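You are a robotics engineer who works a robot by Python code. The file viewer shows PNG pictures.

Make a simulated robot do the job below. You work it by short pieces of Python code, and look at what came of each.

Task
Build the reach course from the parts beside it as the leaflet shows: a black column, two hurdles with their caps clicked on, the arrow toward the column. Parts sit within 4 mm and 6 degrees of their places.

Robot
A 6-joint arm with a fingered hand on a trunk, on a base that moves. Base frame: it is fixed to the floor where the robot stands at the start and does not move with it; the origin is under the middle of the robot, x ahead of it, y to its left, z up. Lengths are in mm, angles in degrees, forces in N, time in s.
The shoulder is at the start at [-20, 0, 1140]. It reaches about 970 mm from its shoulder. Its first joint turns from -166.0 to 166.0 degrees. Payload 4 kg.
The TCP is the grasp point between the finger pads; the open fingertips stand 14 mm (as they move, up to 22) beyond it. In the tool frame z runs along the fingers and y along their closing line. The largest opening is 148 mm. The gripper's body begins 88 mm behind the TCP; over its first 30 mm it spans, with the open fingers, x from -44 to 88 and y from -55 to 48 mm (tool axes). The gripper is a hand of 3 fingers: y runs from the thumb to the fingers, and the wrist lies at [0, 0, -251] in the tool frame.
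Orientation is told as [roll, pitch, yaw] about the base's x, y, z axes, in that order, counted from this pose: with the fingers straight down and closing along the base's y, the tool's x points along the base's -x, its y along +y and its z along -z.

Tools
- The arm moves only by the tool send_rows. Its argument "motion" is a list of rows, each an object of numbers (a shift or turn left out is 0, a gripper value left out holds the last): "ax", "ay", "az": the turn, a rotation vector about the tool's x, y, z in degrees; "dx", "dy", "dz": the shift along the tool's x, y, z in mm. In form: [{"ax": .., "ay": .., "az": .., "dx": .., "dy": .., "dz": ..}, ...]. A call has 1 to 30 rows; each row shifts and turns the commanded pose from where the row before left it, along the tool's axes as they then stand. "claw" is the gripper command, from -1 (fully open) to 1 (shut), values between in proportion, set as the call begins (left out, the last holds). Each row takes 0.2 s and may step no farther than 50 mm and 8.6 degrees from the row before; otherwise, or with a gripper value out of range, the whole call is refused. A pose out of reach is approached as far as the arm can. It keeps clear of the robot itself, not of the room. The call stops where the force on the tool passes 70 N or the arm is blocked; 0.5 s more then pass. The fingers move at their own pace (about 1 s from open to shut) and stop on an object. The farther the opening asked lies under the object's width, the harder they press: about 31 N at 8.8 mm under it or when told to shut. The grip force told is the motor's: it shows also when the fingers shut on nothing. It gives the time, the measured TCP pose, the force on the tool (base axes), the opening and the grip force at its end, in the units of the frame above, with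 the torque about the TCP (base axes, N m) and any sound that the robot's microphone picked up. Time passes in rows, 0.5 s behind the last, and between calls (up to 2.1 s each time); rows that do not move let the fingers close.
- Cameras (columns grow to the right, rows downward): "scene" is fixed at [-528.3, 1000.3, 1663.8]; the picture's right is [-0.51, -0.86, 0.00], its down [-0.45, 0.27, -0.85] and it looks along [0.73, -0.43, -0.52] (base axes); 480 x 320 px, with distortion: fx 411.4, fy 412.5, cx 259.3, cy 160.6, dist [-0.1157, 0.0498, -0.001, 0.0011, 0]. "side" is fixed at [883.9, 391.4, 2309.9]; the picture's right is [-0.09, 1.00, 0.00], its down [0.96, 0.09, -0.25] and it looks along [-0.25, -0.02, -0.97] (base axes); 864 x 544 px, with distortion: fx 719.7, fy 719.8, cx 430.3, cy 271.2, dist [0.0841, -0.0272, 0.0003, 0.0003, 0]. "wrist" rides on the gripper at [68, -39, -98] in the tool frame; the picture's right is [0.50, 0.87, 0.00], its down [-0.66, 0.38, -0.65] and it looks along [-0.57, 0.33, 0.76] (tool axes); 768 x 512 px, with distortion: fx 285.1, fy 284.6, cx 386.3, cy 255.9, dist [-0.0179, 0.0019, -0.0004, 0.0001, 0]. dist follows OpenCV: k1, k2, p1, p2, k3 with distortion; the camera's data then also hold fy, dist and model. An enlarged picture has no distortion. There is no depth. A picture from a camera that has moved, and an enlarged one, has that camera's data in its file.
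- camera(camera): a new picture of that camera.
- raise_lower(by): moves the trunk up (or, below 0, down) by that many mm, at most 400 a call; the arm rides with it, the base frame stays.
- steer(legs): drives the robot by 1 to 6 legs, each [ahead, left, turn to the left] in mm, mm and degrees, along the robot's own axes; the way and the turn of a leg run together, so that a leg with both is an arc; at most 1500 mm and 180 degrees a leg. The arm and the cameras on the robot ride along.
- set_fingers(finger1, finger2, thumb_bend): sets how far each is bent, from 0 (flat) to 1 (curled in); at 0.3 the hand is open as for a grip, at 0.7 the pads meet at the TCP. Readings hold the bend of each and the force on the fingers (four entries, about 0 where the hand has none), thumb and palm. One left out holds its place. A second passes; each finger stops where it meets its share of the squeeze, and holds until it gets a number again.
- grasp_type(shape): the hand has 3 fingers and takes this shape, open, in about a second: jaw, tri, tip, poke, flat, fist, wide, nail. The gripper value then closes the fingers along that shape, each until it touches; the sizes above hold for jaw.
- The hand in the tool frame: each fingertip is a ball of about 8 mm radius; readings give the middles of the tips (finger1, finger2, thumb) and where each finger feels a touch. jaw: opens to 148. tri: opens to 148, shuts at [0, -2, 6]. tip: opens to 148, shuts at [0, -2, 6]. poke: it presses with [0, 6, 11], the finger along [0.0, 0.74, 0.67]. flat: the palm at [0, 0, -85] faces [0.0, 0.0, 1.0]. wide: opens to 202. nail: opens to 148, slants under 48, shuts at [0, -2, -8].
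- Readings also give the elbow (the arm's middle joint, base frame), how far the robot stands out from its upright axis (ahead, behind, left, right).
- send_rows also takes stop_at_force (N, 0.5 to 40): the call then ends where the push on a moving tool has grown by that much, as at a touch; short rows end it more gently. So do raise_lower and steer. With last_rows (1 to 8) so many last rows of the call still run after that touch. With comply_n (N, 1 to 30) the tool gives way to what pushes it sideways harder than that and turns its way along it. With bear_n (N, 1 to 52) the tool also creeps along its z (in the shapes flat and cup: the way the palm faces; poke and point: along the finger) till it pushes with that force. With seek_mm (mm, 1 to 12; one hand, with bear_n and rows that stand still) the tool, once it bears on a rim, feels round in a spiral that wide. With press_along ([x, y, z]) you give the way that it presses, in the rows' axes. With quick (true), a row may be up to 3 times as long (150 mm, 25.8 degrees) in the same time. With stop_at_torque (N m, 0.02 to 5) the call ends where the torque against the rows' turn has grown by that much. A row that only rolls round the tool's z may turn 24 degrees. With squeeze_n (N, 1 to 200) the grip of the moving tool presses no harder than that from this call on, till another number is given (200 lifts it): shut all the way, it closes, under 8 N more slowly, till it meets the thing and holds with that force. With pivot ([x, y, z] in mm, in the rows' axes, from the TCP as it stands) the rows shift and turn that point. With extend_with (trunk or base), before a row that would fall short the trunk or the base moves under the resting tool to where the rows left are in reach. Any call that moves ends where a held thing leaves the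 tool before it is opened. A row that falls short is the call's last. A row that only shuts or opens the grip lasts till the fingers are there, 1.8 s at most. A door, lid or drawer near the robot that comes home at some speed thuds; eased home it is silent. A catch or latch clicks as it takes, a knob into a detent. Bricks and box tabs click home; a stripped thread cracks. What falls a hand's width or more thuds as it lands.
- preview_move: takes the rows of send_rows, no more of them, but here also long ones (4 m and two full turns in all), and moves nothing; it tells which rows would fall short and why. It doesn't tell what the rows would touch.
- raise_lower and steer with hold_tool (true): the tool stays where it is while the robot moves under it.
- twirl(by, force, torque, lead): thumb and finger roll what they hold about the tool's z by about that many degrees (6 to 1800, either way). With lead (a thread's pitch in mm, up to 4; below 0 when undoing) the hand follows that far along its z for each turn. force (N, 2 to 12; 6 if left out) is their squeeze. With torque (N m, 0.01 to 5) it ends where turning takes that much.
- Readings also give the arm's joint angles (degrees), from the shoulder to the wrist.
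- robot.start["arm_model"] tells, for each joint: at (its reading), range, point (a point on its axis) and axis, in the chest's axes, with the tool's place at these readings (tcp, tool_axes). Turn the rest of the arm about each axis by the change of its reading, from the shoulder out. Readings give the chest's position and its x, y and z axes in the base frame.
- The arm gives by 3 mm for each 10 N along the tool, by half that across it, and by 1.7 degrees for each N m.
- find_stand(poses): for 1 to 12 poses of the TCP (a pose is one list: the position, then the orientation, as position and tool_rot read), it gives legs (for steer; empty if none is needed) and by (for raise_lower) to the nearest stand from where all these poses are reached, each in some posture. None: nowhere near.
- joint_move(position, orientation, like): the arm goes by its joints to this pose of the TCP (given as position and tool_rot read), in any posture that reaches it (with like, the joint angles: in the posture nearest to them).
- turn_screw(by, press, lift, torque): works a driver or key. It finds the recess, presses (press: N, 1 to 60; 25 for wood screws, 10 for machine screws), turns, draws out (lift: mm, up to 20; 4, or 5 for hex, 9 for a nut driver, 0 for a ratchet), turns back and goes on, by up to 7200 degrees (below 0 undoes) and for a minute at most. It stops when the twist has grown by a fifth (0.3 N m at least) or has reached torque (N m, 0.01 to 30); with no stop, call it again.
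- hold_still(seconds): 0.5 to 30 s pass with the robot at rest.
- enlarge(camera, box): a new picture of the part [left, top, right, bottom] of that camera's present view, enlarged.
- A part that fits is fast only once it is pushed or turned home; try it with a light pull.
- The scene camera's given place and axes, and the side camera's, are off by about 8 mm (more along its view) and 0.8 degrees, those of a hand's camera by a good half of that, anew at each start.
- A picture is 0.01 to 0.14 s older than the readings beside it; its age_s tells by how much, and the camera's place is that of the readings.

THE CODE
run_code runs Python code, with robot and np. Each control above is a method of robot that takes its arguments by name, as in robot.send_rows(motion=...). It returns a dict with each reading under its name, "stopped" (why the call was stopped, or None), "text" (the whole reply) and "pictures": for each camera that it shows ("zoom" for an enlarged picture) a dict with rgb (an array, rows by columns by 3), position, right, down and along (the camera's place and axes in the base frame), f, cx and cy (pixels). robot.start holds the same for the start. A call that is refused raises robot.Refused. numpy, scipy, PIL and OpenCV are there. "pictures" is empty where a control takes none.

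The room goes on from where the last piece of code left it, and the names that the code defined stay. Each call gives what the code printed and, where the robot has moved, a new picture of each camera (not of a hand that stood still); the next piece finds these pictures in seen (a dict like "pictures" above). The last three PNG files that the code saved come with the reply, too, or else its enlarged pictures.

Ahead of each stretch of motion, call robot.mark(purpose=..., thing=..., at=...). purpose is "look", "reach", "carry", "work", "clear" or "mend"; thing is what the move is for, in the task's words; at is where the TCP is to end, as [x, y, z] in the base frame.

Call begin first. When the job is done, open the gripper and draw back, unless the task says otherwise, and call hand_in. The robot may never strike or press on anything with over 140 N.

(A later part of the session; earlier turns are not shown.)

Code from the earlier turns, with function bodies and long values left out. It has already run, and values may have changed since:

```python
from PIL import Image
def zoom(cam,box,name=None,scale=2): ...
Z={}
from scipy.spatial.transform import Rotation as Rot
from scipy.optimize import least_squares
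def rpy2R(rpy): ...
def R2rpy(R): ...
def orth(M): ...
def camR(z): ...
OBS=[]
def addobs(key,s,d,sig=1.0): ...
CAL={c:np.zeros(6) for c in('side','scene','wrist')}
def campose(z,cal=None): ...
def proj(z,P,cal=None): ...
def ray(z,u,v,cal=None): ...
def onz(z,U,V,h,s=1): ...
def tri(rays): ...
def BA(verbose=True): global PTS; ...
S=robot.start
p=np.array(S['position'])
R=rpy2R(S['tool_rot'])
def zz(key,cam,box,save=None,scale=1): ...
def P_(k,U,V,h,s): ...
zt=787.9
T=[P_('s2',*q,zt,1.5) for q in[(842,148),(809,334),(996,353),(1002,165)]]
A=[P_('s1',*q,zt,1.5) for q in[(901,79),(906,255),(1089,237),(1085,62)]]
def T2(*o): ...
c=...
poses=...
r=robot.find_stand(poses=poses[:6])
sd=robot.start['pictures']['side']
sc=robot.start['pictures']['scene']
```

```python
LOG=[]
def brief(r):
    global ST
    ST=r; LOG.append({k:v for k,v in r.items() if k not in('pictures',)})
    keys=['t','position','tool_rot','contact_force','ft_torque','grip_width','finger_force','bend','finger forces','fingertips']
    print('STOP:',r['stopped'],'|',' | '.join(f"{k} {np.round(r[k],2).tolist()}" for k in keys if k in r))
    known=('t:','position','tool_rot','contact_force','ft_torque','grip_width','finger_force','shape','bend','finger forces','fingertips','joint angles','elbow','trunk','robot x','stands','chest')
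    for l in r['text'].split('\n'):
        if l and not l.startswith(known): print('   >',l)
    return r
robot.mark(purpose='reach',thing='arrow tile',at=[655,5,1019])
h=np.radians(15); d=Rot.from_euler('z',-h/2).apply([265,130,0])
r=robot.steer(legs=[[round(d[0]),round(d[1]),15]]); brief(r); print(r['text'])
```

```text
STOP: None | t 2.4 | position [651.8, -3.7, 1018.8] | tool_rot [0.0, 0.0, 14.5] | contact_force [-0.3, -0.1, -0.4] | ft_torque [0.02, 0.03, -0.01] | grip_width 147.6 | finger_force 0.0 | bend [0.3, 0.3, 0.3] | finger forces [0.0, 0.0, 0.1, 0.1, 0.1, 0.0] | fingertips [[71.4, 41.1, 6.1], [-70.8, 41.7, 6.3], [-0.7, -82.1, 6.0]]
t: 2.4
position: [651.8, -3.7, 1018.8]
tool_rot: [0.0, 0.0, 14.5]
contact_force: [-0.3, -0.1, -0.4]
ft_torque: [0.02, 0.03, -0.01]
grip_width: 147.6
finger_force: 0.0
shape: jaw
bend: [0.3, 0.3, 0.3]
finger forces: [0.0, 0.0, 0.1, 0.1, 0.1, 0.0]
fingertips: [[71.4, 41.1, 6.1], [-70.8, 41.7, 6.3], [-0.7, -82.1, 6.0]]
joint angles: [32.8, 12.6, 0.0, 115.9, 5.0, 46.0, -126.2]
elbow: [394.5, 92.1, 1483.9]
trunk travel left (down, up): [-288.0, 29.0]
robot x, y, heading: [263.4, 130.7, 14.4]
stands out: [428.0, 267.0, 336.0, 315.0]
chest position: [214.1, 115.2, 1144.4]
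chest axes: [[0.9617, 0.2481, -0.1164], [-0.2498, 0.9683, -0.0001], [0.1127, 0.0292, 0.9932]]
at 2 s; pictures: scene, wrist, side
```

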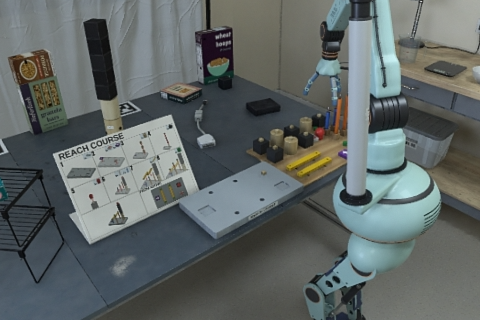

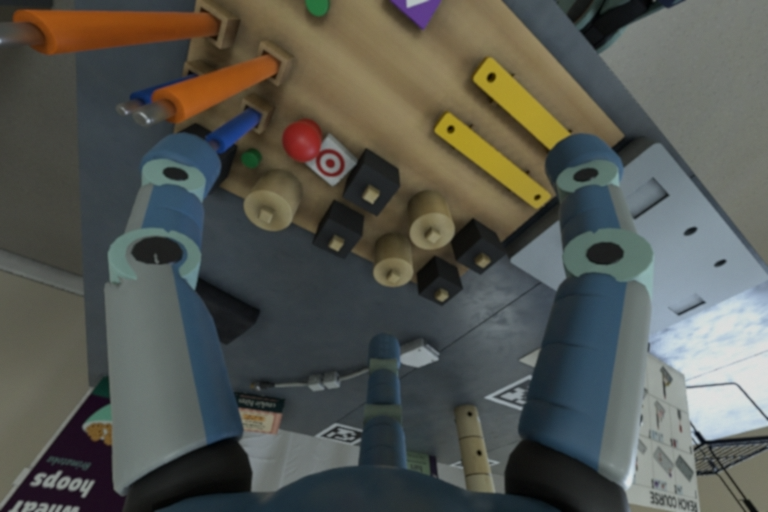

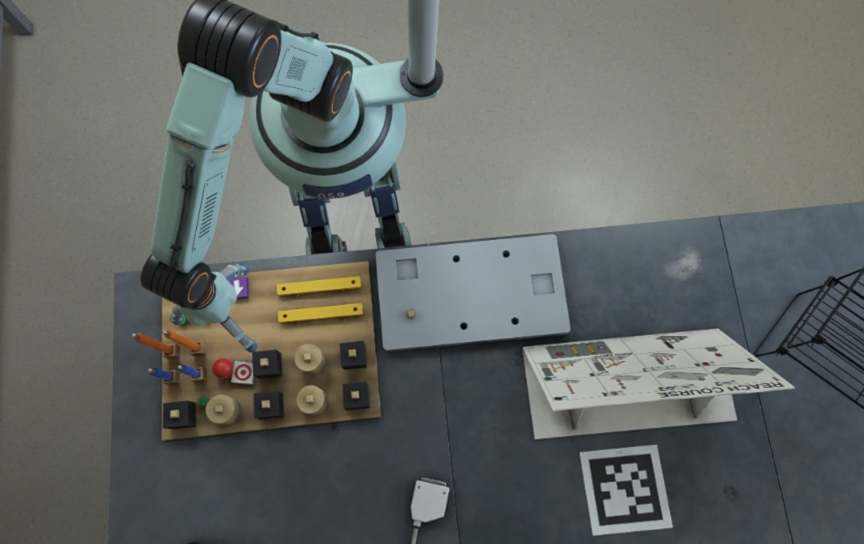

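```python
from scipy.ndimage import map_coordinates, gaussian_filter
from PIL import ImageDraw
TH=10.77
def Rz(a): return Rot.from_euler('z',a,degrees=True).as_matrix()
POSE=0
def full(cam):
    z=robot.camera(camera=cam)['pictures'][cam]; z['cam']=cam; z['pose']=POSE; return z
def zoomat(cam,P3,fz=None,margin=1.25,minw=None):
    fz=fz or full(cam); H,W=fz['rgb'].shape[:2]
    uv=proj(fz,np.atleast_2d(P3)); c=(uv.max(0)+uv.min(0))/2; s=(uv.max(0)-uv.min(0))*margin
    w=max(s[0],s[1]*W/H,minw or W/6); w=min(w,W); h=w*H/W
    c=np.clip(c,[w/2,h/2],[W-w/2,H-h/2])
    z=robot.enlarge(camera=cam,box=[float(c[0]-w/2),float(c[1]-h/2),float(c[0]+w/2),float(c[1]+h/2)])['pictures']['zoom']
    z['cam']=cam; z['pose']=POSE; return z
# edge models: (points, tangents)
def circ(r,n=48,z=0,a0=0,a1=360):
    a=np.radians(np.linspace(a0,a1,n,endpoint=False)); return np.c_[r*np.cos(a),r*np.sin(a),z+0*a],np.c_[-np.sin(a),np.cos(a),0*a]
def seg(a,b,n=12,m=0.12):
    a=np.array(a,float);b=np.array(b,float);t=np.linspace(m,1-m,n)[:,None];return a+t*(b-a),np.tile((b-a)/np.linalg.norm(b-a),(n,1))
def cat(*L): return np.vstack([l[0] for l in L]),np.vstack([l[1] for l in L])
def poly(P,n=12,m=0.12): return cat(*[seg(P[i],P[(i+1)%len(P)],n,m) for i in range(len(P))])
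def sq(h,z=0,n=12,m=0.12): return poly([(-h,-h,z),(h,-h,z),(h,h,z),(-h,h,z)],n,m)
def prep(z):
    if 'g' not in z:
        im=np.sqrt(z['rgb'].astype(float)+4)*16
        z['g']=[gaussian_filter(im[...,c],1.2) for c in range(3)]
    return z['g']
def findedges(z,P,T,w,thr=1.2):
    g=prep(z);H,W=g[0].shape
    uv=proj(z,P);t=proj(z,P+0.1*T)-uv;t/=np.linalg.norm(t,axis=1)[:,None]+1e-12;n=np.c_[-t[:,1],t[:,0]]
    s=np.arange(-w-1,w+1.01,0.5)
    prof=0
    for o in(-3,-1.5,0,1.5,3):
        q=uv[:,None]+n[:,None]*s[None,:,None]+o*t[:,None]
        prof=prof+np.stack([map_coordinates(c,[q[...,1],q[...,0]],order=1,mode='nearest') for c in g],-1)/5
    d=np.linalg.norm(prof[:,2:]-prof[:,:-2],axis=-1);s=s[1:-1]
    pk=(d[:,1:-1]>=d[:,:-2])&(d[:,1:-1]>=d[:,2:])
    sc=np.where(pk,d[:,1:-1]*np.exp(-0.5*(s[1:-1]/(0.8*w))**2),0)
    i=sc.argmax(1)+1;k=np.arange(len(P));a,b,c=d[k,i-1],d[k,i],d[k,i+1]
    off=s[i]+0.5*0.5*(a-c)/(a-2*b+c-1e-9)
    ok=(sc.max(1)>thr)&(uv[:,0]>4)&(uv[:,0]<W-5)&(uv[:,1]>4)&(uv[:,1]<H-5)
    return uv+n*off[:,None],n,ok
def fit(zs,model,x0,sig=None,ws=(14,8,4,3),thr=1.2,quiet=False):
    # model(x,z)->(P,T) in base frame
    x=np.array(x0,float);x0=x.copy();sig=np.full(len(x),100.) if sig is None else np.array(sig,float)
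    for w in ws:
        E=[findedges(z,*model(x,z),w,thr) for z in zs]
        def f(x):
            return np.concatenate([(((proj(z,model(x,z)[0])-e)*n).sum(1))[ok] for z,(e,n,ok) in zip(zs,E)]+[(x-x0)/sig])
        s=least_squares(f,x,loss='cauchy',f_scale=max(w/4,0.7));x=s.x
    r=f(x)[:-len(x)];N=sum(len(e[2]) for e in E)
    sd=np.sqrt(np.diag(np.linalg.pinv(s.jac.T@s.jac)))
    fit.q=(np.sum(abs(r)<1.2)/N,np.median(abs(r)) if len(r) else 9); fit.sd=sd
    if not quiet: print('fit',x,'inl %.2f med %.2f'%fit.q,'sd',sd)
    return x
def show(items,name='a.png',cols=None,scale=1):
    ims=[]
    for z,P in items:
        im=Image.fromarray(z['rgb']); 
        if scale!=1: im=im.resize((int(im.width*scale),int(im.height*scale)),Image.LANCZOS)
        d=ImageDraw.Draw(im)
        if P is not None:
            for u,v in (proj(z,np.atleast_2d(P))+.5)*scale-.5: d.rectangle([u-.5,v-.5,u+.5,v+.5],fill=(0,255,255))
        ims.append(im)
    cols=cols or min(len(ims),2);w=max(i.width for i in ims);h=max(i.height for i in ims)
    M=Image.new('RGB',(w*cols,h*((len(ims)+cols-1)//cols)))
    for i,im in enumerate(ims): M.paste(im,(w*(i%cols),h*(i//cols)))
    M.save(name)
def place(m,p,R): return m[0]@R.T+p, m[1]@R.T
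# landmark shapes (planar), local frame = table axes
ARW=[(-16.6,-5.2,0),(-1.2,-5.2,0),(-1.2,-15.2,0),(17,0,0),(-1.2,15.2,0),(-1.2,5.2,0),(-16.6,5.2,0)]
LM={}
for n in('H1','H2','H3','H4'): LM[n]=(circ(8.15),PTS[n].copy())
for n in('y1R','y1L','y2R','y2L'): LM[n]=(circ(4.6,32),PTS[n].copy())
LM['PT']=(sq(22.7),np.mean([PTS[k] for k in('T00','T01','T10','T11')],0))
LM['PA']=(sq(22.7),np.mean([PTS[k] for k in('A00','A01','A10','A11')],0))
LM['arrow']=(poly(ARW,6,.2),np.array([561.8,-54.5,787.9]))
LM['tgt']=(cat(circ(18.0),circ(12.1),circ(6.1,24)),np.array([740.85,-12.33,787.9]))
for n in('capA','capB','capC','capD'): LM[n]=(circ(9.7),PTS[n].copy())
for n in('W1','W2','W3'): LM[n+'t']=(circ(27.6,72),PTS[n]-[0,0,11.7])
# check the shapes' sizes on the side zooms
for n,k in[('H1','s5'),('H2','s5'),('y1R','s4'),('PT','s5'),('PA','s6'),('arrow','s1'),('tgt','s2'),('capC','s1'),('W2t','s3'),('W1t','s2')]:
    m,p0=LM[n]; print(n,end=' ')
    fit([Z[k]],lambda x,z:place((m[0]*x[2],m[1]),p0+[x[0],x[1],0],Rz(TH+x[3])),[0,0,1,0],[9,9,.2,3],ws=(5,3,2))
fz=full('wrist')
L=[]
for g in[('y1R','y2R'),('tgt',),('PT','H1','H3'),('W2t','W3t')]:
    P=np.vstack([place(LM[n][0],LM[n][1],Rz(TH))[0] for n in g]); L.append((zoomat('wrist',P,fz),P))
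show(L)
```

```text
H1 fit [-0.09 -0.17  0.99 -0.  ] inl 1.00 med 0.08 sd [0.1  0.1  0.01 3.  ]
H2 fit [-0.1  -0.11  0.99  0.  ] inl 1.00 med 0.06 sd [0.1  0.09 0.01 3.  ]
y1R fit [ 0.03 -0.09  0.96 -0.  ] inl 1.00 med 0.10 sd [0.1  0.1  0.01 3.  ]
PT fit [ 0.1  -0.03  1.01  0.05] inl 1.00 med 0.06 sd [0.1  0.1  0.   0.37]
PA fit [-0.01 -0.25  1.    0.02] inl 1.00 med 0.06 sd [0.1  0.1  0.   0.37]
arrow fit [ 0.15 -0.21  1.01 -0.01] inl 1.00 med 0.32 sd [0.14 0.12 0.01 0.63]
tgt fit [-0.05  0.    0.98  0.  ] inl 1.00 med 0.15 sd [0.05 0.05 0.   3.  ]
capC fit [-0.56 -0.39  1.   -0.  ] inl 0.96 med 0.25 sd [0.1  0.09 0.01 3.  ]
W2t fit [-0.15 -0.    1.    0.  ] inl 0.99 med 0.08 sd [0.06 0.07 0.   3.  ]
W1t fit [ 0.27 -0.39  1.01 -0.  ] inl 0.97 med 0.15 sd [0.07 0.06 0.   3.  ]
at 2 s; pictures: a.png
```

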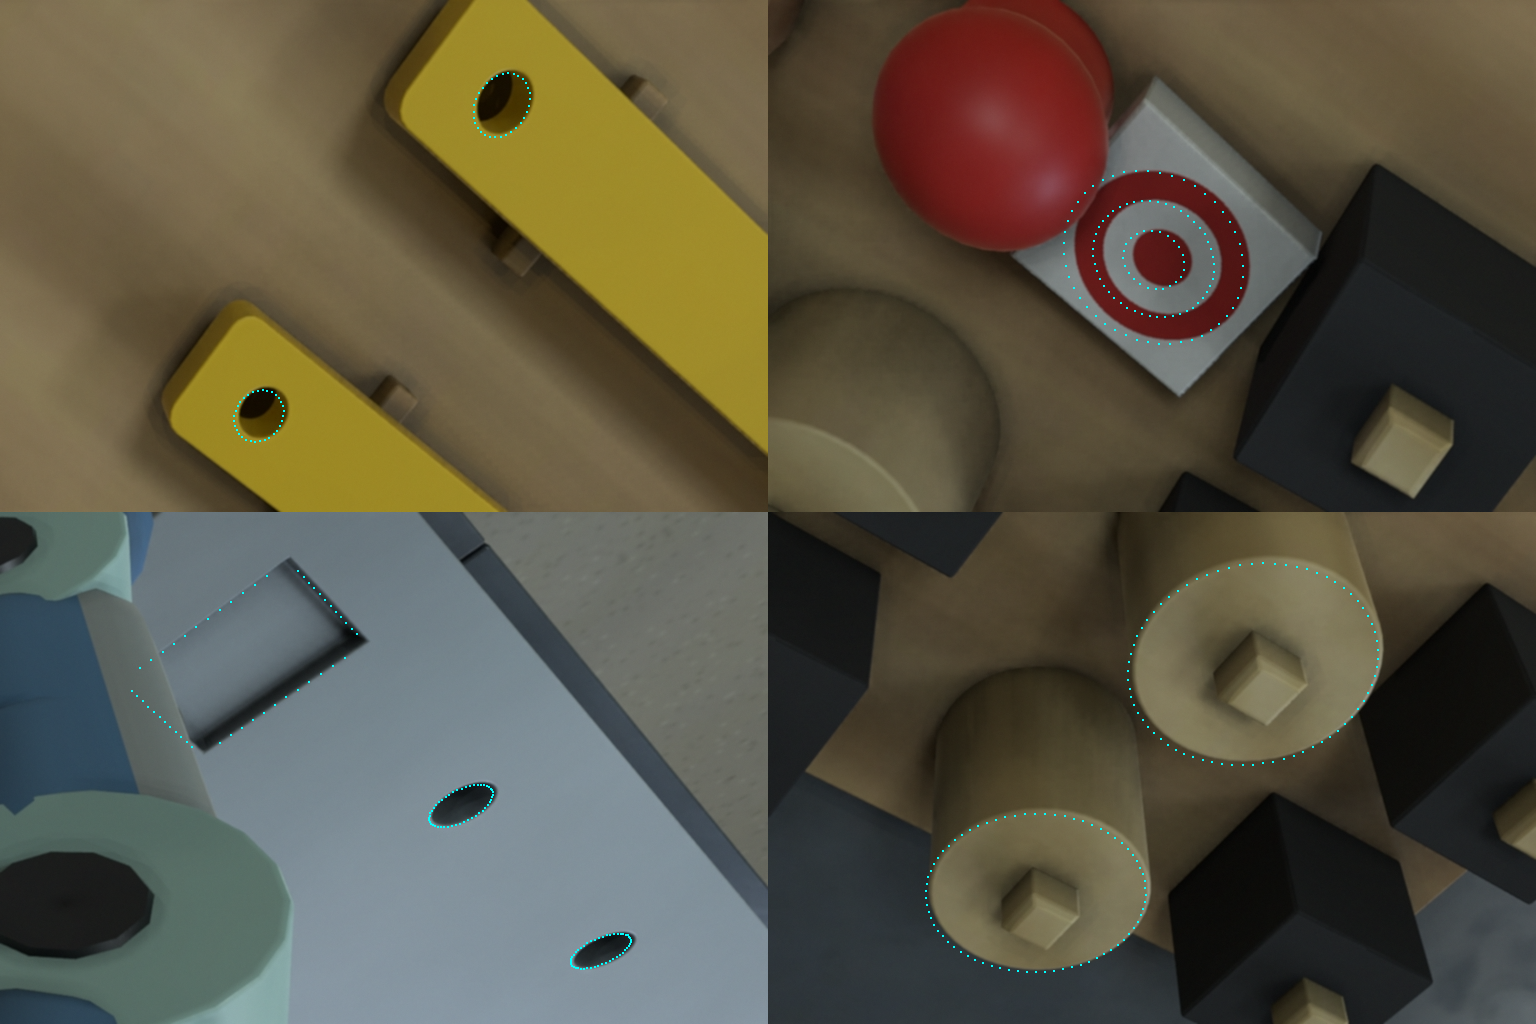

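```python
for n in('H1','H2','H3','H4'): LM[n]=(circ(8.08),LM[n][1])
for n in('y1R','y1L','y2R','y2L'): LM[n]=(circ(4.43,32),LM[n][1])
for n in('PT','PA'): LM[n]=(sq(22.8),LM[n][1])
LM['tgt']=(cat(circ(17.6),circ(11.85),circ(5.95,24)),LM['tgt'][1])
for n in('capA','capB','capC','capD'): LM.pop(n)
for k,z in Z.items(): z['pose']=0
POSE=1
PN={}   # per-pose reading noise of the wrist camera (base axes)
def campose(z,cal=None,pn=None):
    c=(cal or CAL)[z['cam']]
    if 'R_' not in z: z['R_']=camR(z)
    R=z['R_']; p=np.array(z['position'])+R@c[:3]; R=R@Rot.from_rotvec(np.radians(c[3:])).as_matrix()
    if z['cam']=='wrist':
        e=(cal or {}).get(('p',z.get('pose')),PN.get(z.get('pose')))
        if e is not None: p=p+e[:3]; R=Rot.from_rotvec(np.radians(e[3:])).as_matrix()@R
    return p,R
def lmobs(key,n,ws=(12,6,3,2),minq=0.5):
    z=Z[key]; m,p0=LM[n]; p0=PTS.get(n,p0)
    x=fit([z],lambda x,z:place(m,p0+[x[0],x[1],0],Rz(TH)),[0,0],[9,9],ws=ws,quiet=True)
    ok=fit.q[0]>minq and fit.q[1]<0.7
    print(key,n,x,'inl %.2f med %.2f'%fit.q,'' if ok else 'REJECT')
    if ok:
        OBS[:]=[o for o in OBS if not(o[0]==key and o[1]==n)]
        u,v=proj(z,p0+[x[0],x[1],0]); OBS.append((key,n,u,v,0.4))
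    return x
def wlook(names,ws=(16,8,4,2),minq=0.5):
    fz=full('wrist'); L=[]
    for n in names:
        m,p0=LM[n]; P=place(m,PTS.get(n,p0),Rz(TH))[0]
        key=f'w{POSE}_{n}'; Z[key]=zoomat('wrist',P,fz,1.5); x=lmobs(key,n,ws,minq)
        L.append((Z[key],P+[x[0],x[1],0]))
    return L
OBS[:]=[(o[0],o[1],o[2],o[3],o[4]*1.5) for o in OBS if o[1]!='tgt']
for k,ns in dict(s1=['arrow'],s2=['tgt','W1t'],s3=['W2t','W3t'],s4=['y1R','y1L','y2R','y2L'],s5=['H1','H2','H3','H4','PT'],s6=['H1','H2','H3','H4','PA'],c2=['y1R','y1L','y2R','y2L','W1t','W2t','W3t'],c3=['H1','H2','H3','H4','PT','PA'],w1=['arrow','y2R'],w2=['y1R','y1L','y2R','y2L','arrow']).items():
    for n in ns: lmobs(k,n,(3,2))
L=wlook(['y1R','y2R','y2L','tgt','H1','H3','PA','W1t','W2t','W3t'])
def BA(verbose=False):
    global PTS
    names=sorted({o[1] for o in OBS})
    names=[n for n in names if len({tuple(np.round(Z[o[0]]['position'])) for o in OBS if o[1]==n})>1]
    X0=np.array([PTS[n] if n in PTS else tri([ray(Z[o[0]],o[2],o[3]) for o in OBS if o[1]==n]) for n in names])
    ix={n:i for i,n in enumerate(names)}
    ob=[o for o in OBS if o[1] in ix]
    keys=sorted({o[0] for o in ob})
    G={k:([ix[o[1]] for o in ob if o[0]==k],np.array([o[2:4] for o in ob if o[0]==k]),np.array([o[4] for o in ob if o[0]==k])) for k in keys}
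    groups=[['H1','H2','H3','H4','PT','PA','T00','T01','T10','T11','A00','A01','A10','A11'],['K1','K2','K3','K4','K5'],['capA','capB','capC','capD'],['y1R','y1L','y2R','y2L'],['W1','W2','W3'],['W1t','W2t','W3t'],['bNR','bFL'],['arrow','tgt','atip','awL','awR','atL','atR']]
    ps=sorted({Z[k]['pose'] for k in keys if Z[k]['cam']=='wrist'})
    cams=['side','scene','wrist']+[('p',i) for i in ps]; nc=6*len(cams)
    sg=np.array([[5,5,8,.5,.5,.5],[5,5,8,.5,.5,.5],[3,3,4,.3,.3,.3]]+[[.25,.25,.25,.06,.06,.06]]*len(ps))
    def f(x):
        cal={c:x[6*i:6*i+6] for i,c in enumerate(cams)};X=x[nc:].reshape(-1,3)
        r=[(x[:nc].reshape(-1,6)/sg).ravel()]
        for k in keys:
            i,uv,s=G[k]; r.append(((proj(Z[k],X[i],cal)-uv)/s[:,None]).ravel())
        for g in groups:
            zs=X[[ix[n] for n in g if n in ix],2]; r.append((zs-zs.mean())/0.05)
        return np.concatenate(r)
    s=least_squares(f,np.concatenate([CAL[c] for c in cams[:3]]+[PN.get(i,np.zeros(6)) for i in ps]+[X0.ravel()]),loss='soft_l1',f_scale=2,max_nfev=30)
    for i,c in enumerate(cams[:3]): CAL[c]=s.x[6*i:6*i+6]
    for i,c in enumerate(ps): PN[c]=s.x[18+6*i:24+6*i]
    PTS={n:s.x[nc:].reshape(-1,3)[i] for n,i in ix.items()}
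    sd=np.sqrt(np.diag(np.linalg.inv(s.jac.T@s.jac)))
    print(CAL,'wrist sd',sd[12:18],'rms',np.sqrt(np.mean(s.fun**2))); print({k:PN[k] for k in ps[-4:]})
    for n in (names if verbose is True else verbose or []): print(n,PTS[n],sd[nc:].reshape(-1,3)[ix[n]])
    for o in ob:
        e=proj(Z[o[0]],PTS[o[1]])-o[2:4]
        if np.linalg.norm(e)>3*o[4]: print('res',o[0],o[1],e)
BA(['arrow','tgt','PA','PT','H1','stud','K1','o2'])
```

```text
s1 arrow [ 0.23 -0.19] inl 0.86 med 0.16 
s2 tgt [-0.05  0.  ] inl 1.00 med 0.12 
s2 W1t [ 0.26 -0.37] inl 0.96 med 0.53 
s3 W2t [-0.15  0.02] inl 0.97 med 0.28 
s3 W3t [0.15 0.02] inl 0.94 med 0.45 
s4 y1R [ 0.03 -0.09] inl 1.00 med 0.09 
s4 y1L [-0.13 -0.02] inl 1.00 med 0.05 
s4 y2R [ 0.04 -0.06] inl 1.00 med 0.06 
s4 y2L [ 0.04 -0.09] inl 1.00 med 0.06 
s5 H1 [-0.1  -0.17] inl 1.00 med 0.10 
s5 H2 [-0.1  -0.11] inl 1.00 med 0.06 
s5 H3 [ 0.03 -0.11] inl 1.00 med 0.13 
s5 H4 [-0.12 -0.09] inl 1.00 med 0.14 
s5 PT [ 0.1  -0.03] inl 1.00 med 0.10 
s6 H1 [-0.06 -0.22] inl 1.00 med 0.06 
s6 H2 [-0.06 -0.15] inl 1.00 med 0.08 
s6 H3 [ 0.07 -0.17] inl 1.00 med 0.06 
s6 H4 [-0.09 -0.11] inl 1.00 med 0.09 
s6 PA [-0.01 -0.25] inl 1.00 med 0.06 
c2 y1R [-0.16  0.16] inl 1.00 med 0.35 
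c2 y1L [-0.21  0.3 ] inl 1.00 med 0.42 
c2 y2R [-0.07  0.19] inl 1.00 med 0.37 
c2 y2L [0.09 0.2 ] inl 1.00 med 0.40 
c2 W1t [-0.11  0.04] inl 0.93 med 0.49 
c2 W2t [-0.22  0.03] inl 0.99 med 0.52 
c2 W3t [0.28 0.06] inl 0.94 med 0.41 
c3 H1 [0.01 0.12] inl 1.00 med 0.30 
c3 H2 [0.52 0.09] inl 1.00 med 0.25 
c3 H3 [0.27 0.16] inl 1.00 med 0.23 
c3 H4 [0.48 0.21] inl 1.00 med 0.33 
c3 PT [-0.16  0.32] inl 1.00 med 0.07 
c3 PA [0.   0.26] inl 1.00 med 0.09 
w1 arrow [ 0.46 -0.11] inl 0.86 med 0.39 
w1 y2R [ 0.12 -0.14] inl 0.91 med 0.47 
w2 y1R [ 0.01 -0.54] inl 0.88 med 0.52 
w2 y1L [ 0.05 -0.35] inl 0.81 med 0.58 
w2 y2R [ 0.21 -0.21] inl 0.84 med 0.52 
w2 y2L [-0.06  0.42] inl 0.84 med 0.55 
w2 arrow [ 0.45 -0.12] inl 1.00 med 0.44 
w1_y1R y1R [-0.65 -0.1 ] inl 1.00 med 0.52 
w1_y2R y2R [-1.02 -0.07] inl 1.00 med 0.29 
w1_y2L y2L [-0.94 -0.48] inl 1.00 med 0.19 
w1_tgt tgt [-1.6   0.81] inl 0.98 med 0.46 
w1_H1 H1 [-0.96 -0.57] inl 0.88 med 0.56 
w1_H3 H3 [-0.99  0.07] inl 1.00 med 0.50 
w1_PA PA [-1.44  0.93] inl 1.00 med 0.34 
w1_W1t W1t [-2.38  0.24] inl 0.96 med 0.37 
w1_W2t W2t [-1.73 -0.47] inl 0.86 med 0.43 
w1_W3t W3t [-1.84 -0.39] inl 0.85 med 0.60 
{'side': array([-0.64,  1.13,  0.54,  0.35,  0.13,  0.03]), 'scene': array([ 2.12,  2.93,  9.67, -0.37, -0.16, -0.3 ]), 'wrist': array([-0.06,  0.02, -4.42,  0.54,  0.06, -0.32])} wrist sd [2.65 2.57 3.39 0.07 0.1  0.11] rms 0.27442944953292825
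{0: array([-0.06,  0.02, -0.03,  0.01,  0.03, -0.01]), 1: array([ 0.05, -0.01,  0.04, -0.02, -0.03,  0.02])}
arrow [560.4  -55.66 787.28] [2.84 2.68 3.34]
tgt [738.9  -13.01 787.27] [2.99 2.84 3.34]
PA [492.58 602.45 792.14] [2.19 2.32 3.33]
PT [486.52 305.97 792.14] [2.34 2.3  3.33]
H1 [452.81 411.46 792.14] [2.21 2.23 3.33]
stud [586.58 324.92 803.69] [2.5  2.46 3.5 ]
K1 [ 835.59 -124.13  832.24] [3.28 3.14 3.35]
o2 [ 696.39 -115.14  984.64] [3.02 2.9  3.28]
at 2 s; pictures: 052_zoom.png, 053_zoom.png, 054_zoom.png
```

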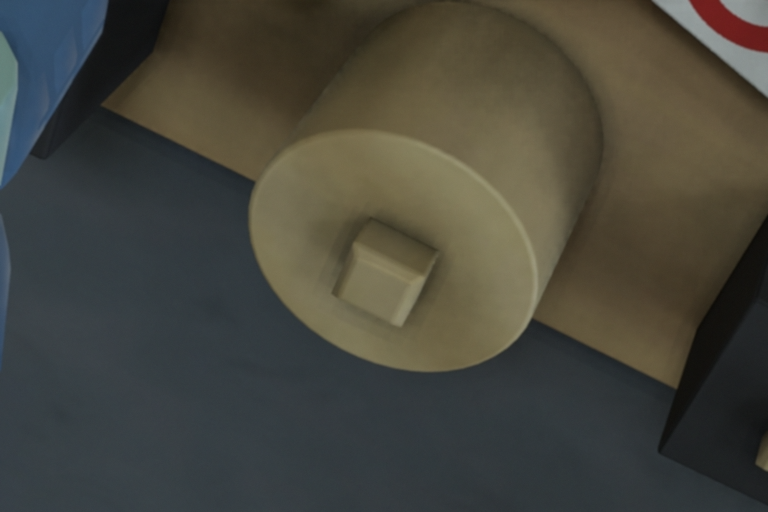

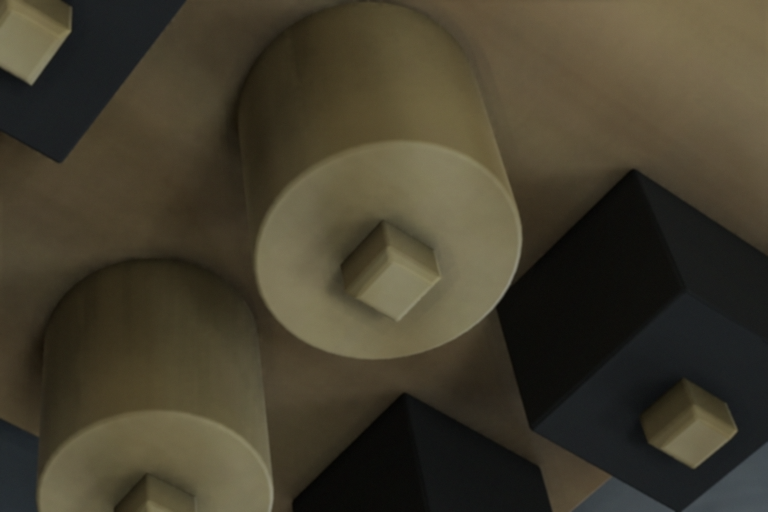

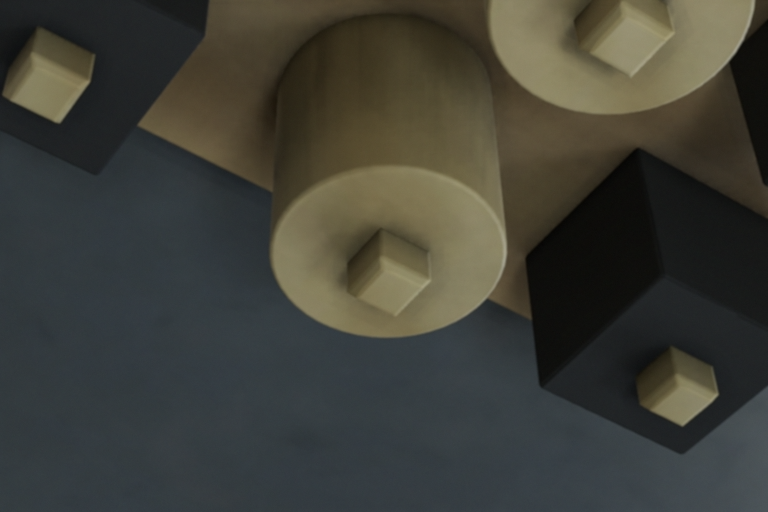

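```python
TOOLP={0:(np.array(robot.start['position']),rpy2R(robot.start['tool_rot']))}
PHI=dict(f1=29.8,f2=149.6,th=269.6)
DOBS=[]  # key, finger, joint, side, u, v, sig
def dobs(key,s,L,sig):
    for f,j,sd_,U,V in L: DOBS.append((key,f,j,sd_,(U+.5)/s-.5,(V+.5)/s-.5,sig))
dobs('wf1',1.25,[('th',1,1,435,194),('th',0,1,370,464)],2)
dobs('wf2',1.25,[('f1',1,-1,386,198),('f1',0,-1,454,473)],2)
dobs('sh',1.5,[('f1',0,1,843,205),('f1',1,1,912,226),('f2',0,-1,767,576),('f2',1,-1,825,662),('th',0,-1,391,389),('th',1,-1,403,432)],1)
dobs('ch',2.5,[('f2',0,-1,374,475),('f2',1,-1,327,546),('f1',0,1,606,576),('f1',1,1,599,670),('th',0,1,705,474),('th',1,1,701,544)],0.6)
dobs('ch',2.5,[('f2',2,0,305,583),('f1',2,0,617,722),('th',2,0,683,580)],2.5)
dobs('sh',1.5,[('f2',2,0,832,719),('f1',2,0,932,230)],4)
dobs('wf3',1.25,[('f2',2,0,479,190)],15)
DP=np.array([[68,-42,11],[79,-10,10]],float)
def dres(cal,DP):
    r=[]
    for key,f,j,sd_,u,v,sig in DOBS:
        z=Z[key];p,R=TOOLP[z['pose']];e=cal.get(('p',z['pose']),np.zeros(6))
        q=np.array([82.2,0,6.1]) if j==2 else np.array([DP[j,0],sd_*DP[j,2],DP[j,1]])
        P=p+e[:3]+Rot.from_rotvec(np.radians(e[3:])).as_matrix()@R@Rz(PHI[f])@q
        r.append((proj(z,P,cal)-[u,v])/sig)
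    return np.concatenate(r)
XPRI=[]  # extra priors: (name, axis, value, sigma)
def BA(verbose=False):
    global PTS,DP
    names=sorted({o[1] for o in OBS})
    names=[n for n in names if len({tuple(np.round(Z[o[0]]['position'])) for o in OBS if o[1]==n})>1]
    X0=np.array([PTS[n] if n in PTS else tri([ray(Z[o[0]],o[2],o[3]) for o in OBS if o[1]==n]) for n in names])
    ix={n:i for i,n in enumerate(names)}
    ob=[o for o in OBS if o[1] in ix]
    keys=sorted({o[0] for o in ob})
    G={k:([ix[o[1]] for o in ob if o[0]==k],np.array([o[2:4] for o in ob if o[0]==k]),np.array([o[4] for o in ob if o[0]==k])) for k in keys}
    groups=[['H1','H2','H3','H4','PT','PA','T00','T01','T10','T11','A00','A01','A10','A11'],['K1','K2','K3','K4','K5'],['capA','capB','capC','capD'],['y1R','y1L','y2R','y2L'],['W1','W2','W3'],['W1t','W2t','W3t'],['bNR','bFL'],['arrow','tgt','atip','awL','awR','atL','atR']]
    ps=sorted({Z[k]['pose'] for k in keys if Z[k]['cam']=='wrist'})
    cams=['side','scene','wrist']+[('p',i) for i in ps]; nc=6*len(cams)
    sg=np.array([[5,5,8,.5,.5,.5],[5,5,8,.5,.5,.5],[3,3,4,.3,.3,.3]]+[[.25,.25,.25,.06,.06,.06]]*len(ps))
    def f(x):
        cal={c:x[6*i:6*i+6] for i,c in enumerate(cams)};X=x[nc+6:].reshape(-1,3)
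        r=[(x[:nc].reshape(-1,6)/sg).ravel(),dres(cal,x[nc:nc+6].reshape(2,3))]
        for k in keys:
            i,uv,s=G[k]; r.append(((proj(Z[k],X[i],cal)-uv)/s[:,None]).ravel())
        for g in groups:
            zs=X[[ix[n] for n in g if n in ix],2]; r.append((zs-zs.mean())/0.05)
        r.append([(X[ix[n],a]-v)/s for n,a,v,s in XPRI])
        return np.concatenate(r)
    s=least_squares(f,np.concatenate([CAL[c] for c in cams[:3]]+[PN.get(i,np.zeros(6)) for i in ps]+[DP.ravel(),X0.ravel()]),loss='soft_l1',f_scale=2,max_nfev=25)
    for i,c in enumerate(cams[:3]): CAL[c]=s.x[6*i:6*i+6]
    for i,c in enumerate(ps): PN[c]=s.x[18+6*i:24+6*i]
    DP=s.x[nc:nc+6].reshape(2,3)
    PTS={n:s.x[nc+6:].reshape(-1,3)[i] for n,i in ix.items()}
    sd=np.sqrt(np.diag(np.linalg.inv(s.jac.T@s.jac)))
    print(CAL,'wrist sd',sd[12:18],'rms',np.sqrt(np.mean(s.fun**2))); print({k:PN[k] for k in ps[-4:]}); print('DP',DP.ravel())
    for n in (names if verbose is True else verbose or []): print(n,PTS[n],sd[nc+6:].reshape(-1,3)[ix[n]])
    for o in ob:
        e=proj(Z[o[0]],PTS[o[1]])-o[2:4]
        if np.linalg.norm(e)>3*o[4]: print('res',o[0],o[1],e)
BA(['arrow','tgt','PA','PT','H1','stud','K1','o2','bNR'])
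print(dres({**CAL,('p',0):PN[0]},DP).reshape(-1,2).T)
Image.fromarray(np.zeros((8,8,3),np.uint8)).save('a.png')
```

```text
{'side': array([-0.41, -2.14,  6.64,  0.26,  0.1 ,  0.1 ]), 'scene': array([ 2.11,  8.32, 14.09, -0.31, -0.09, -0.22]), 'wrist': array([ 1.21, -4.03, -2.9 ,  0.54,  0.04, -0.3 ])} wrist sd [0.17 0.69 0.8  0.06 0.06 0.06] rms 0.404426831083812
{0: array([ 0.04, -0.12,  0.08,  0.02,  0.04, -0.02]), 1: array([-0.03,  0.12, -0.05, -0.02, -0.02, -0.03])}
DP [ 66.43 -46.33   9.16  78.13 -14.69   8.3 ]
arrow [557.95 -56.09 783.74] [0.4  0.33 1.13]
tgt [736.26 -13.68 783.74] [0.56 0.41 1.13]
PA [491.05 601.24 788.69] [0.81 1.11 1.17]
PT [484.63 305.27 788.69] [0.57 0.7  1.17]
H1 [451.09 410.62 788.69] [0.64 0.81 1.17]
stud [584.52 324.06 800.2 ] [0.86 0.92 1.6 ]
K1 [ 832.67 -124.85  828.7 ] [0.8  0.66 1.21]
o2 [ 693.41 -115.58  980.92] [0.64 0.57 1.28]
bNR [ 552.37 -223.38  766.52] [0.69 0.78 1.58]
[[ 1.28 -1.98  1.39 -1.03  0.03  0.01  0.66  0.29  0.55 -0.14  0.56  0.52 -0.82  0.15 -1.63  0.1   1.08 -0.6  -0.91 -0.34 -1.1   0.07]
 [ 0.62  1.33 -0.29 -1.92 -0.17 -0.14 -0.25  0.07 -0.93  0.48  0.15 -0.3  -0.07  0.22  0.2   0.29  0.37  0.86  0.67 -0.33  0.69  0.18]]
at 2 s; pictures: a.png
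```

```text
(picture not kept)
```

```python
from scipy.interpolate import CubicSpline
def cur(): return np.array(ST['position'],float),rpy2R(ST['tool_rot'])
def fillet(W,rad):
    W=[np.array(w,float) for w in W]; out=[W[0]]
    for i in range(1,len(W)-1):
        a,b,c=W[i-1],W[i],W[i+1]; rr=rad[i-1] if np.ndim(rad) else rad
        la,lc=np.linalg.norm(a-b),np.linalg.norm(c-b)
        ra=min(rr,la*(0.5 if i>1 else 0.9)); rc=min(rr,lc*(0.5 if i<len(W)-2 else 0.9))
        p0=b+(a-b)/la*ra; p2=b+(c-b)/lc*rc
        for t in np.linspace(0,1,13): out.append((1-t)**2*p0+2*t*(1-t)*b+t*t*p2)
    out.append(W[-1]); return np.array(out)
def plan(W,rpy=None,p0=None,R0_=None,vmax=42,wmax=7.5,rad=50,turn=(0,1),acc=14,v0=8,v1=6):
    p,R=cur()
    if p0 is not None: p=np.array(p0,float)
    if R0_ is not None: R=R0_
    a0=R2rpy(R); a1=a0.copy() if rpy is None else np.array(rpy,float)
    a0[2]+=360*np.round((YAW-a0[2])/360)
    if rpy is None: a1=a0.copy()
    C=fillet([p]+list(W),rad); s=np.r_[0,np.cumsum(np.linalg.norm(np.diff(C,axis=0),axis=1))]; Ln=max(s[-1],1e-6)
    u=np.linspace(0,1,601); Pp=np.c_[[np.interp(u*Ln,s,C[:,i]) for i in range(3)]].T
    w=np.clip((u-turn[0])/(turn[1]-turn[0]),0,1); w=0.5*w+0.5*w*w*(3-2*w); A=a0+(a1-a0)*w[:,None]
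    v=np.minimum(vmax,np.minimum(np.sqrt(v0**2+2*acc*u*Ln),np.sqrt(v1**2+2*acc*(1-u)*Ln)))
    dt=np.maximum(Ln/600/(0.5*(v[1:]+v[:-1])),np.linalg.norm(np.diff(A,axis=0),axis=1)/wmax)
    t=np.r_[0,np.cumsum(dt)]+1e-9*np.arange(601); n=max(1,int(np.ceil(t[-1]-1e-3))); tt=np.linspace(0,t[-1],n+1)[1:]
    poses=[(np.array([np.interp(q,t,Pp[:,i]) for i in range(3)]),rpy2R([np.interp(q,t,A[:,i]) for i in range(3)])) for q in tt]
    return torows(poses,p,R),poses,a1[2]
def torows(poses,p,R):
    rows=[]
    for q,Q in poses:
        d=R.T@(q-p); a=Rot.from_matrix(R.T@Q).as_rotvec(degrees=True)
        rows.append(dict(dx=float(d[0]),dy=float(d[1]),dz=float(d[2]),ax=float(a[0]),ay=float(a[1]),az=float(a[2]))); p,R=q,Q
    return rows
YAW=14.5
def send(rows,**kw):
    global POSE,YAW
    r=robot.send_rows(motion=rows,**kw); POSE+=1; brief(r)
    y=r['tool_rot'][2]; YAW=y+360*np.round((YAW-y)/360)
    return r
def go(W,rpy=None,send_kw=None,check=True,**kw):
    global YAW
    rows,poses,y=plan(W,rpy,**kw); print(len(rows),'rows')
    assert len(rows)<=30
    if check:
        t=robot.preview_move(motion=rows)['text']; print('preview:',t.split('\n')[0][:200])
    YAW=y
    r=send(rows,**(send_kw or {})); print('   err',np.array(r['position'])-poses[-1][0],'joints',r['joint angles'])
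    return r
def claw(w): return float(1-2*w/148)
def blank(): Image.fromarray(np.zeros((8,8,3),np.uint8)).save('a.png')
a=PTS['arrow']; tgt=[a[0],a[1],a[2]+45]
rows,poses,_=plan([[a[0],a[1],a[2]+120],tgt],[0,0,TH])
print(robot.preview_move(motion=rows)['text']); print(np.array([p for p,_ in poses]))
```

```text
every row is in reach
fingertips at the last pose, as now bent (base frame): [[481.0, -29.0, 824.0], [621.0, -3.0, 824.0], [574.0, -137.0, 824.0]]
[[ 643.65   -8.25 1008.81]
 [ 628.14  -16.91  989.8 ]
 [ 605.91  -29.32  962.54]
 [ 582.61  -42.33  933.53]
 [ 565.2   -52.05  899.72]
 [ 558.36  -55.86  864.66]
 [ 557.95  -56.09  840.54]
 [ 557.95  -56.09  828.74]]
at 2 s; pictures: scene, wrist, side
```

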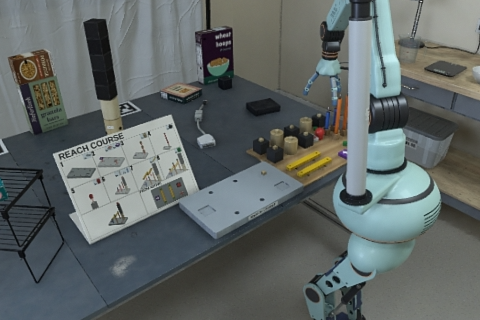

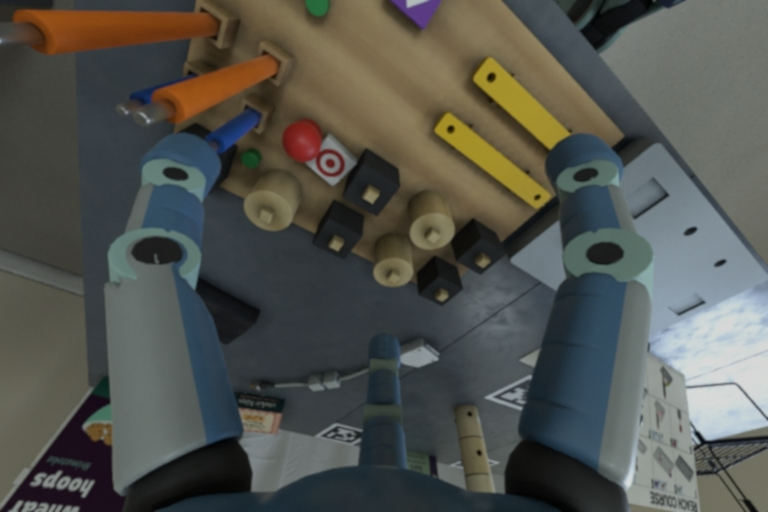

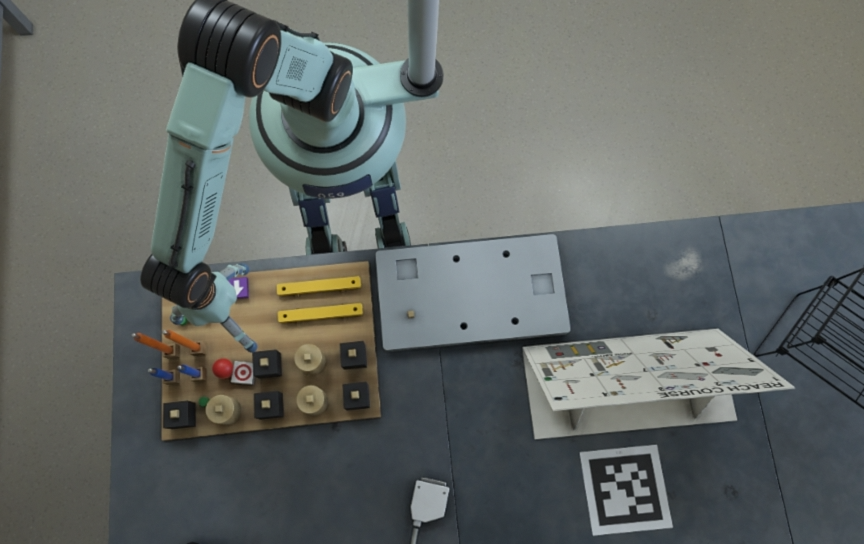

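```python
U=Rz(TH)[:,0];V=Rz(TH)[:,1]
g=PTS['arrow']-3*V
robot.mark(purpose='reach',thing='arrow tile',at=[round(g[0]),round(g[1]),794])
r=go([[g[0],g[1],g[2]+120],[g[0],g[1],g[2]+48]],[0,0,TH],dict(claw=claw(70)),check=False)
```

```text
8 rows
STOP: None | t 4.3 | position [558.6, -59.9, 832.7] | tool_rot [0.1, -0.2, 10.6] | contact_force [0.7, -0.3, -0.1] | ft_torque [0.0, -0.01, -0.02] | grip_width 62.2 | finger_force 0.0 | bend [0.55, 0.55, 0.52] | finger forces [0.0, 0.0, 0.0, 0.0, 0.0, 0.0] | fingertips [[30.5, 18.2, 5.2], [-30.9, 17.8, 5.6], [-0.1, -39.6, 4.5]]
   > joints allow a turn about the tool's z of: [320.0, -20.0]
   err [ 0.09 -0.86  0.96] joints [44.0, 32.7, 0.0, 131.2, 23.2, 12.2, -152.6]
at 4 s; pictures: scene, wrist, side
```

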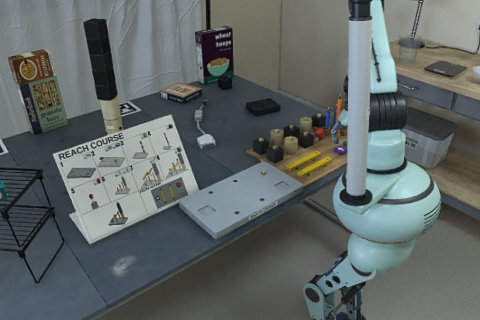

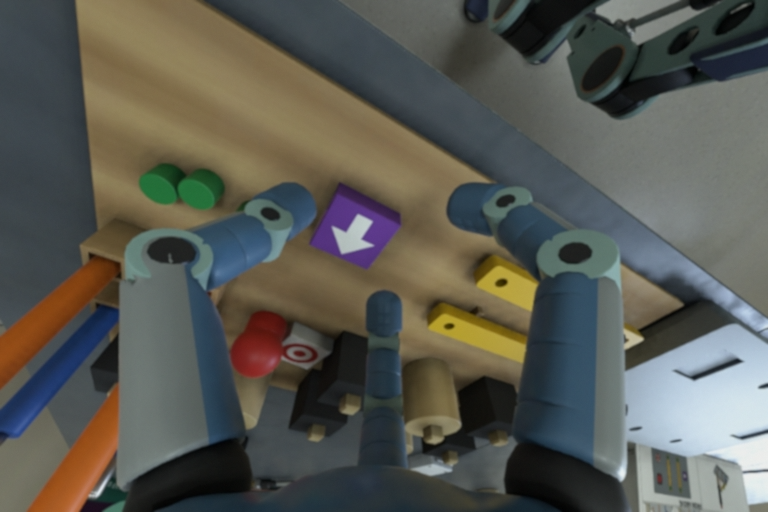

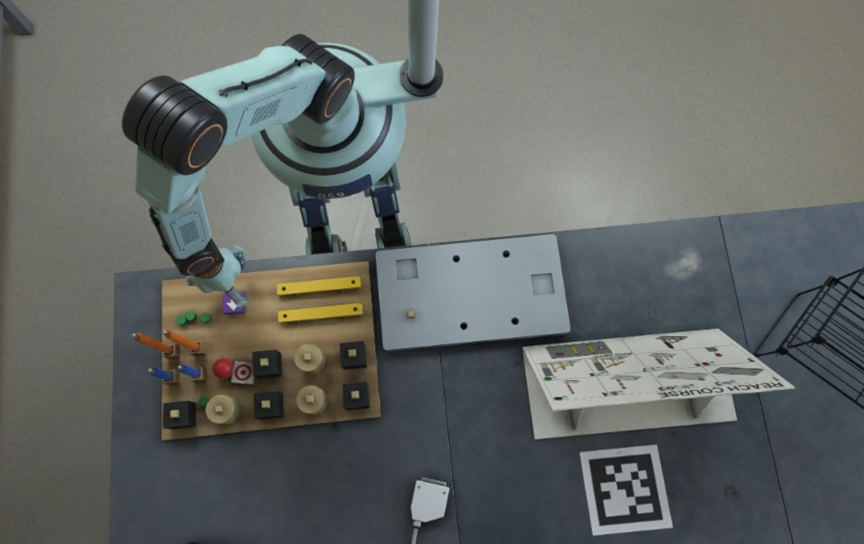

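```python
print(ST['text'])
zz('t1','side',[150,255,330,368],'a.png',1)
zz('t2','wrist',[270,160,490,307],'b.png',1)
zz('t3','scene',[300,115,380,168],'c.png',2)
for k in('t1','t2','t3'): Z[k]['pose']=POSE
```

```text
t: 4.3
position: [558.6, -59.9, 832.7]
tool_rot: [0.1, -0.2, 10.6]
contact_force: [0.7, -0.3, -0.1]
ft_torque: [0.0, -0.01, -0.02]
grip_width: 62.2
finger_force: 0.0
shape: jaw
bend: [0.55, 0.55, 0.52]
finger forces: [0.0, 0.0, 0.0, 0.0, 0.0, 0.0]
fingertips: [[30.5, 18.2, 5.2], [-30.9, 17.8, 5.6], [-0.1, -39.6, 4.5]]
joint angles: [44.0, 32.7, 0.0, 131.2, 23.2, 12.2, -152.6]
elbow: [480.1, 15.3, 1414.7]
joints allow a turn about the tool's z of: [320.0, -20.0]
trunk travel left (down, up): [-288.0, 29.0]
robot x, y, heading: [263.7, 130.9, 14.4]
stands out: [310.0, 267.0, 335.0, 332.0]
chest position: [214.2, 115.1, 1144.3]
chest axes: [[0.9617, 0.2483, -0.1161], [-0.25, 0.9683, 0.0001], [0.1124, 0.029, 0.9932]]
4.83 times; it has an f, cx and cy of its own (544, 864, 3)
3.46 times; it has an f, cx and cy of its own (512, 768, 3)
5.91 times; it has an f, cx and cy of its own (320, 480, 3)
at 5 s; pictures: a.png, b.png, c.png
```

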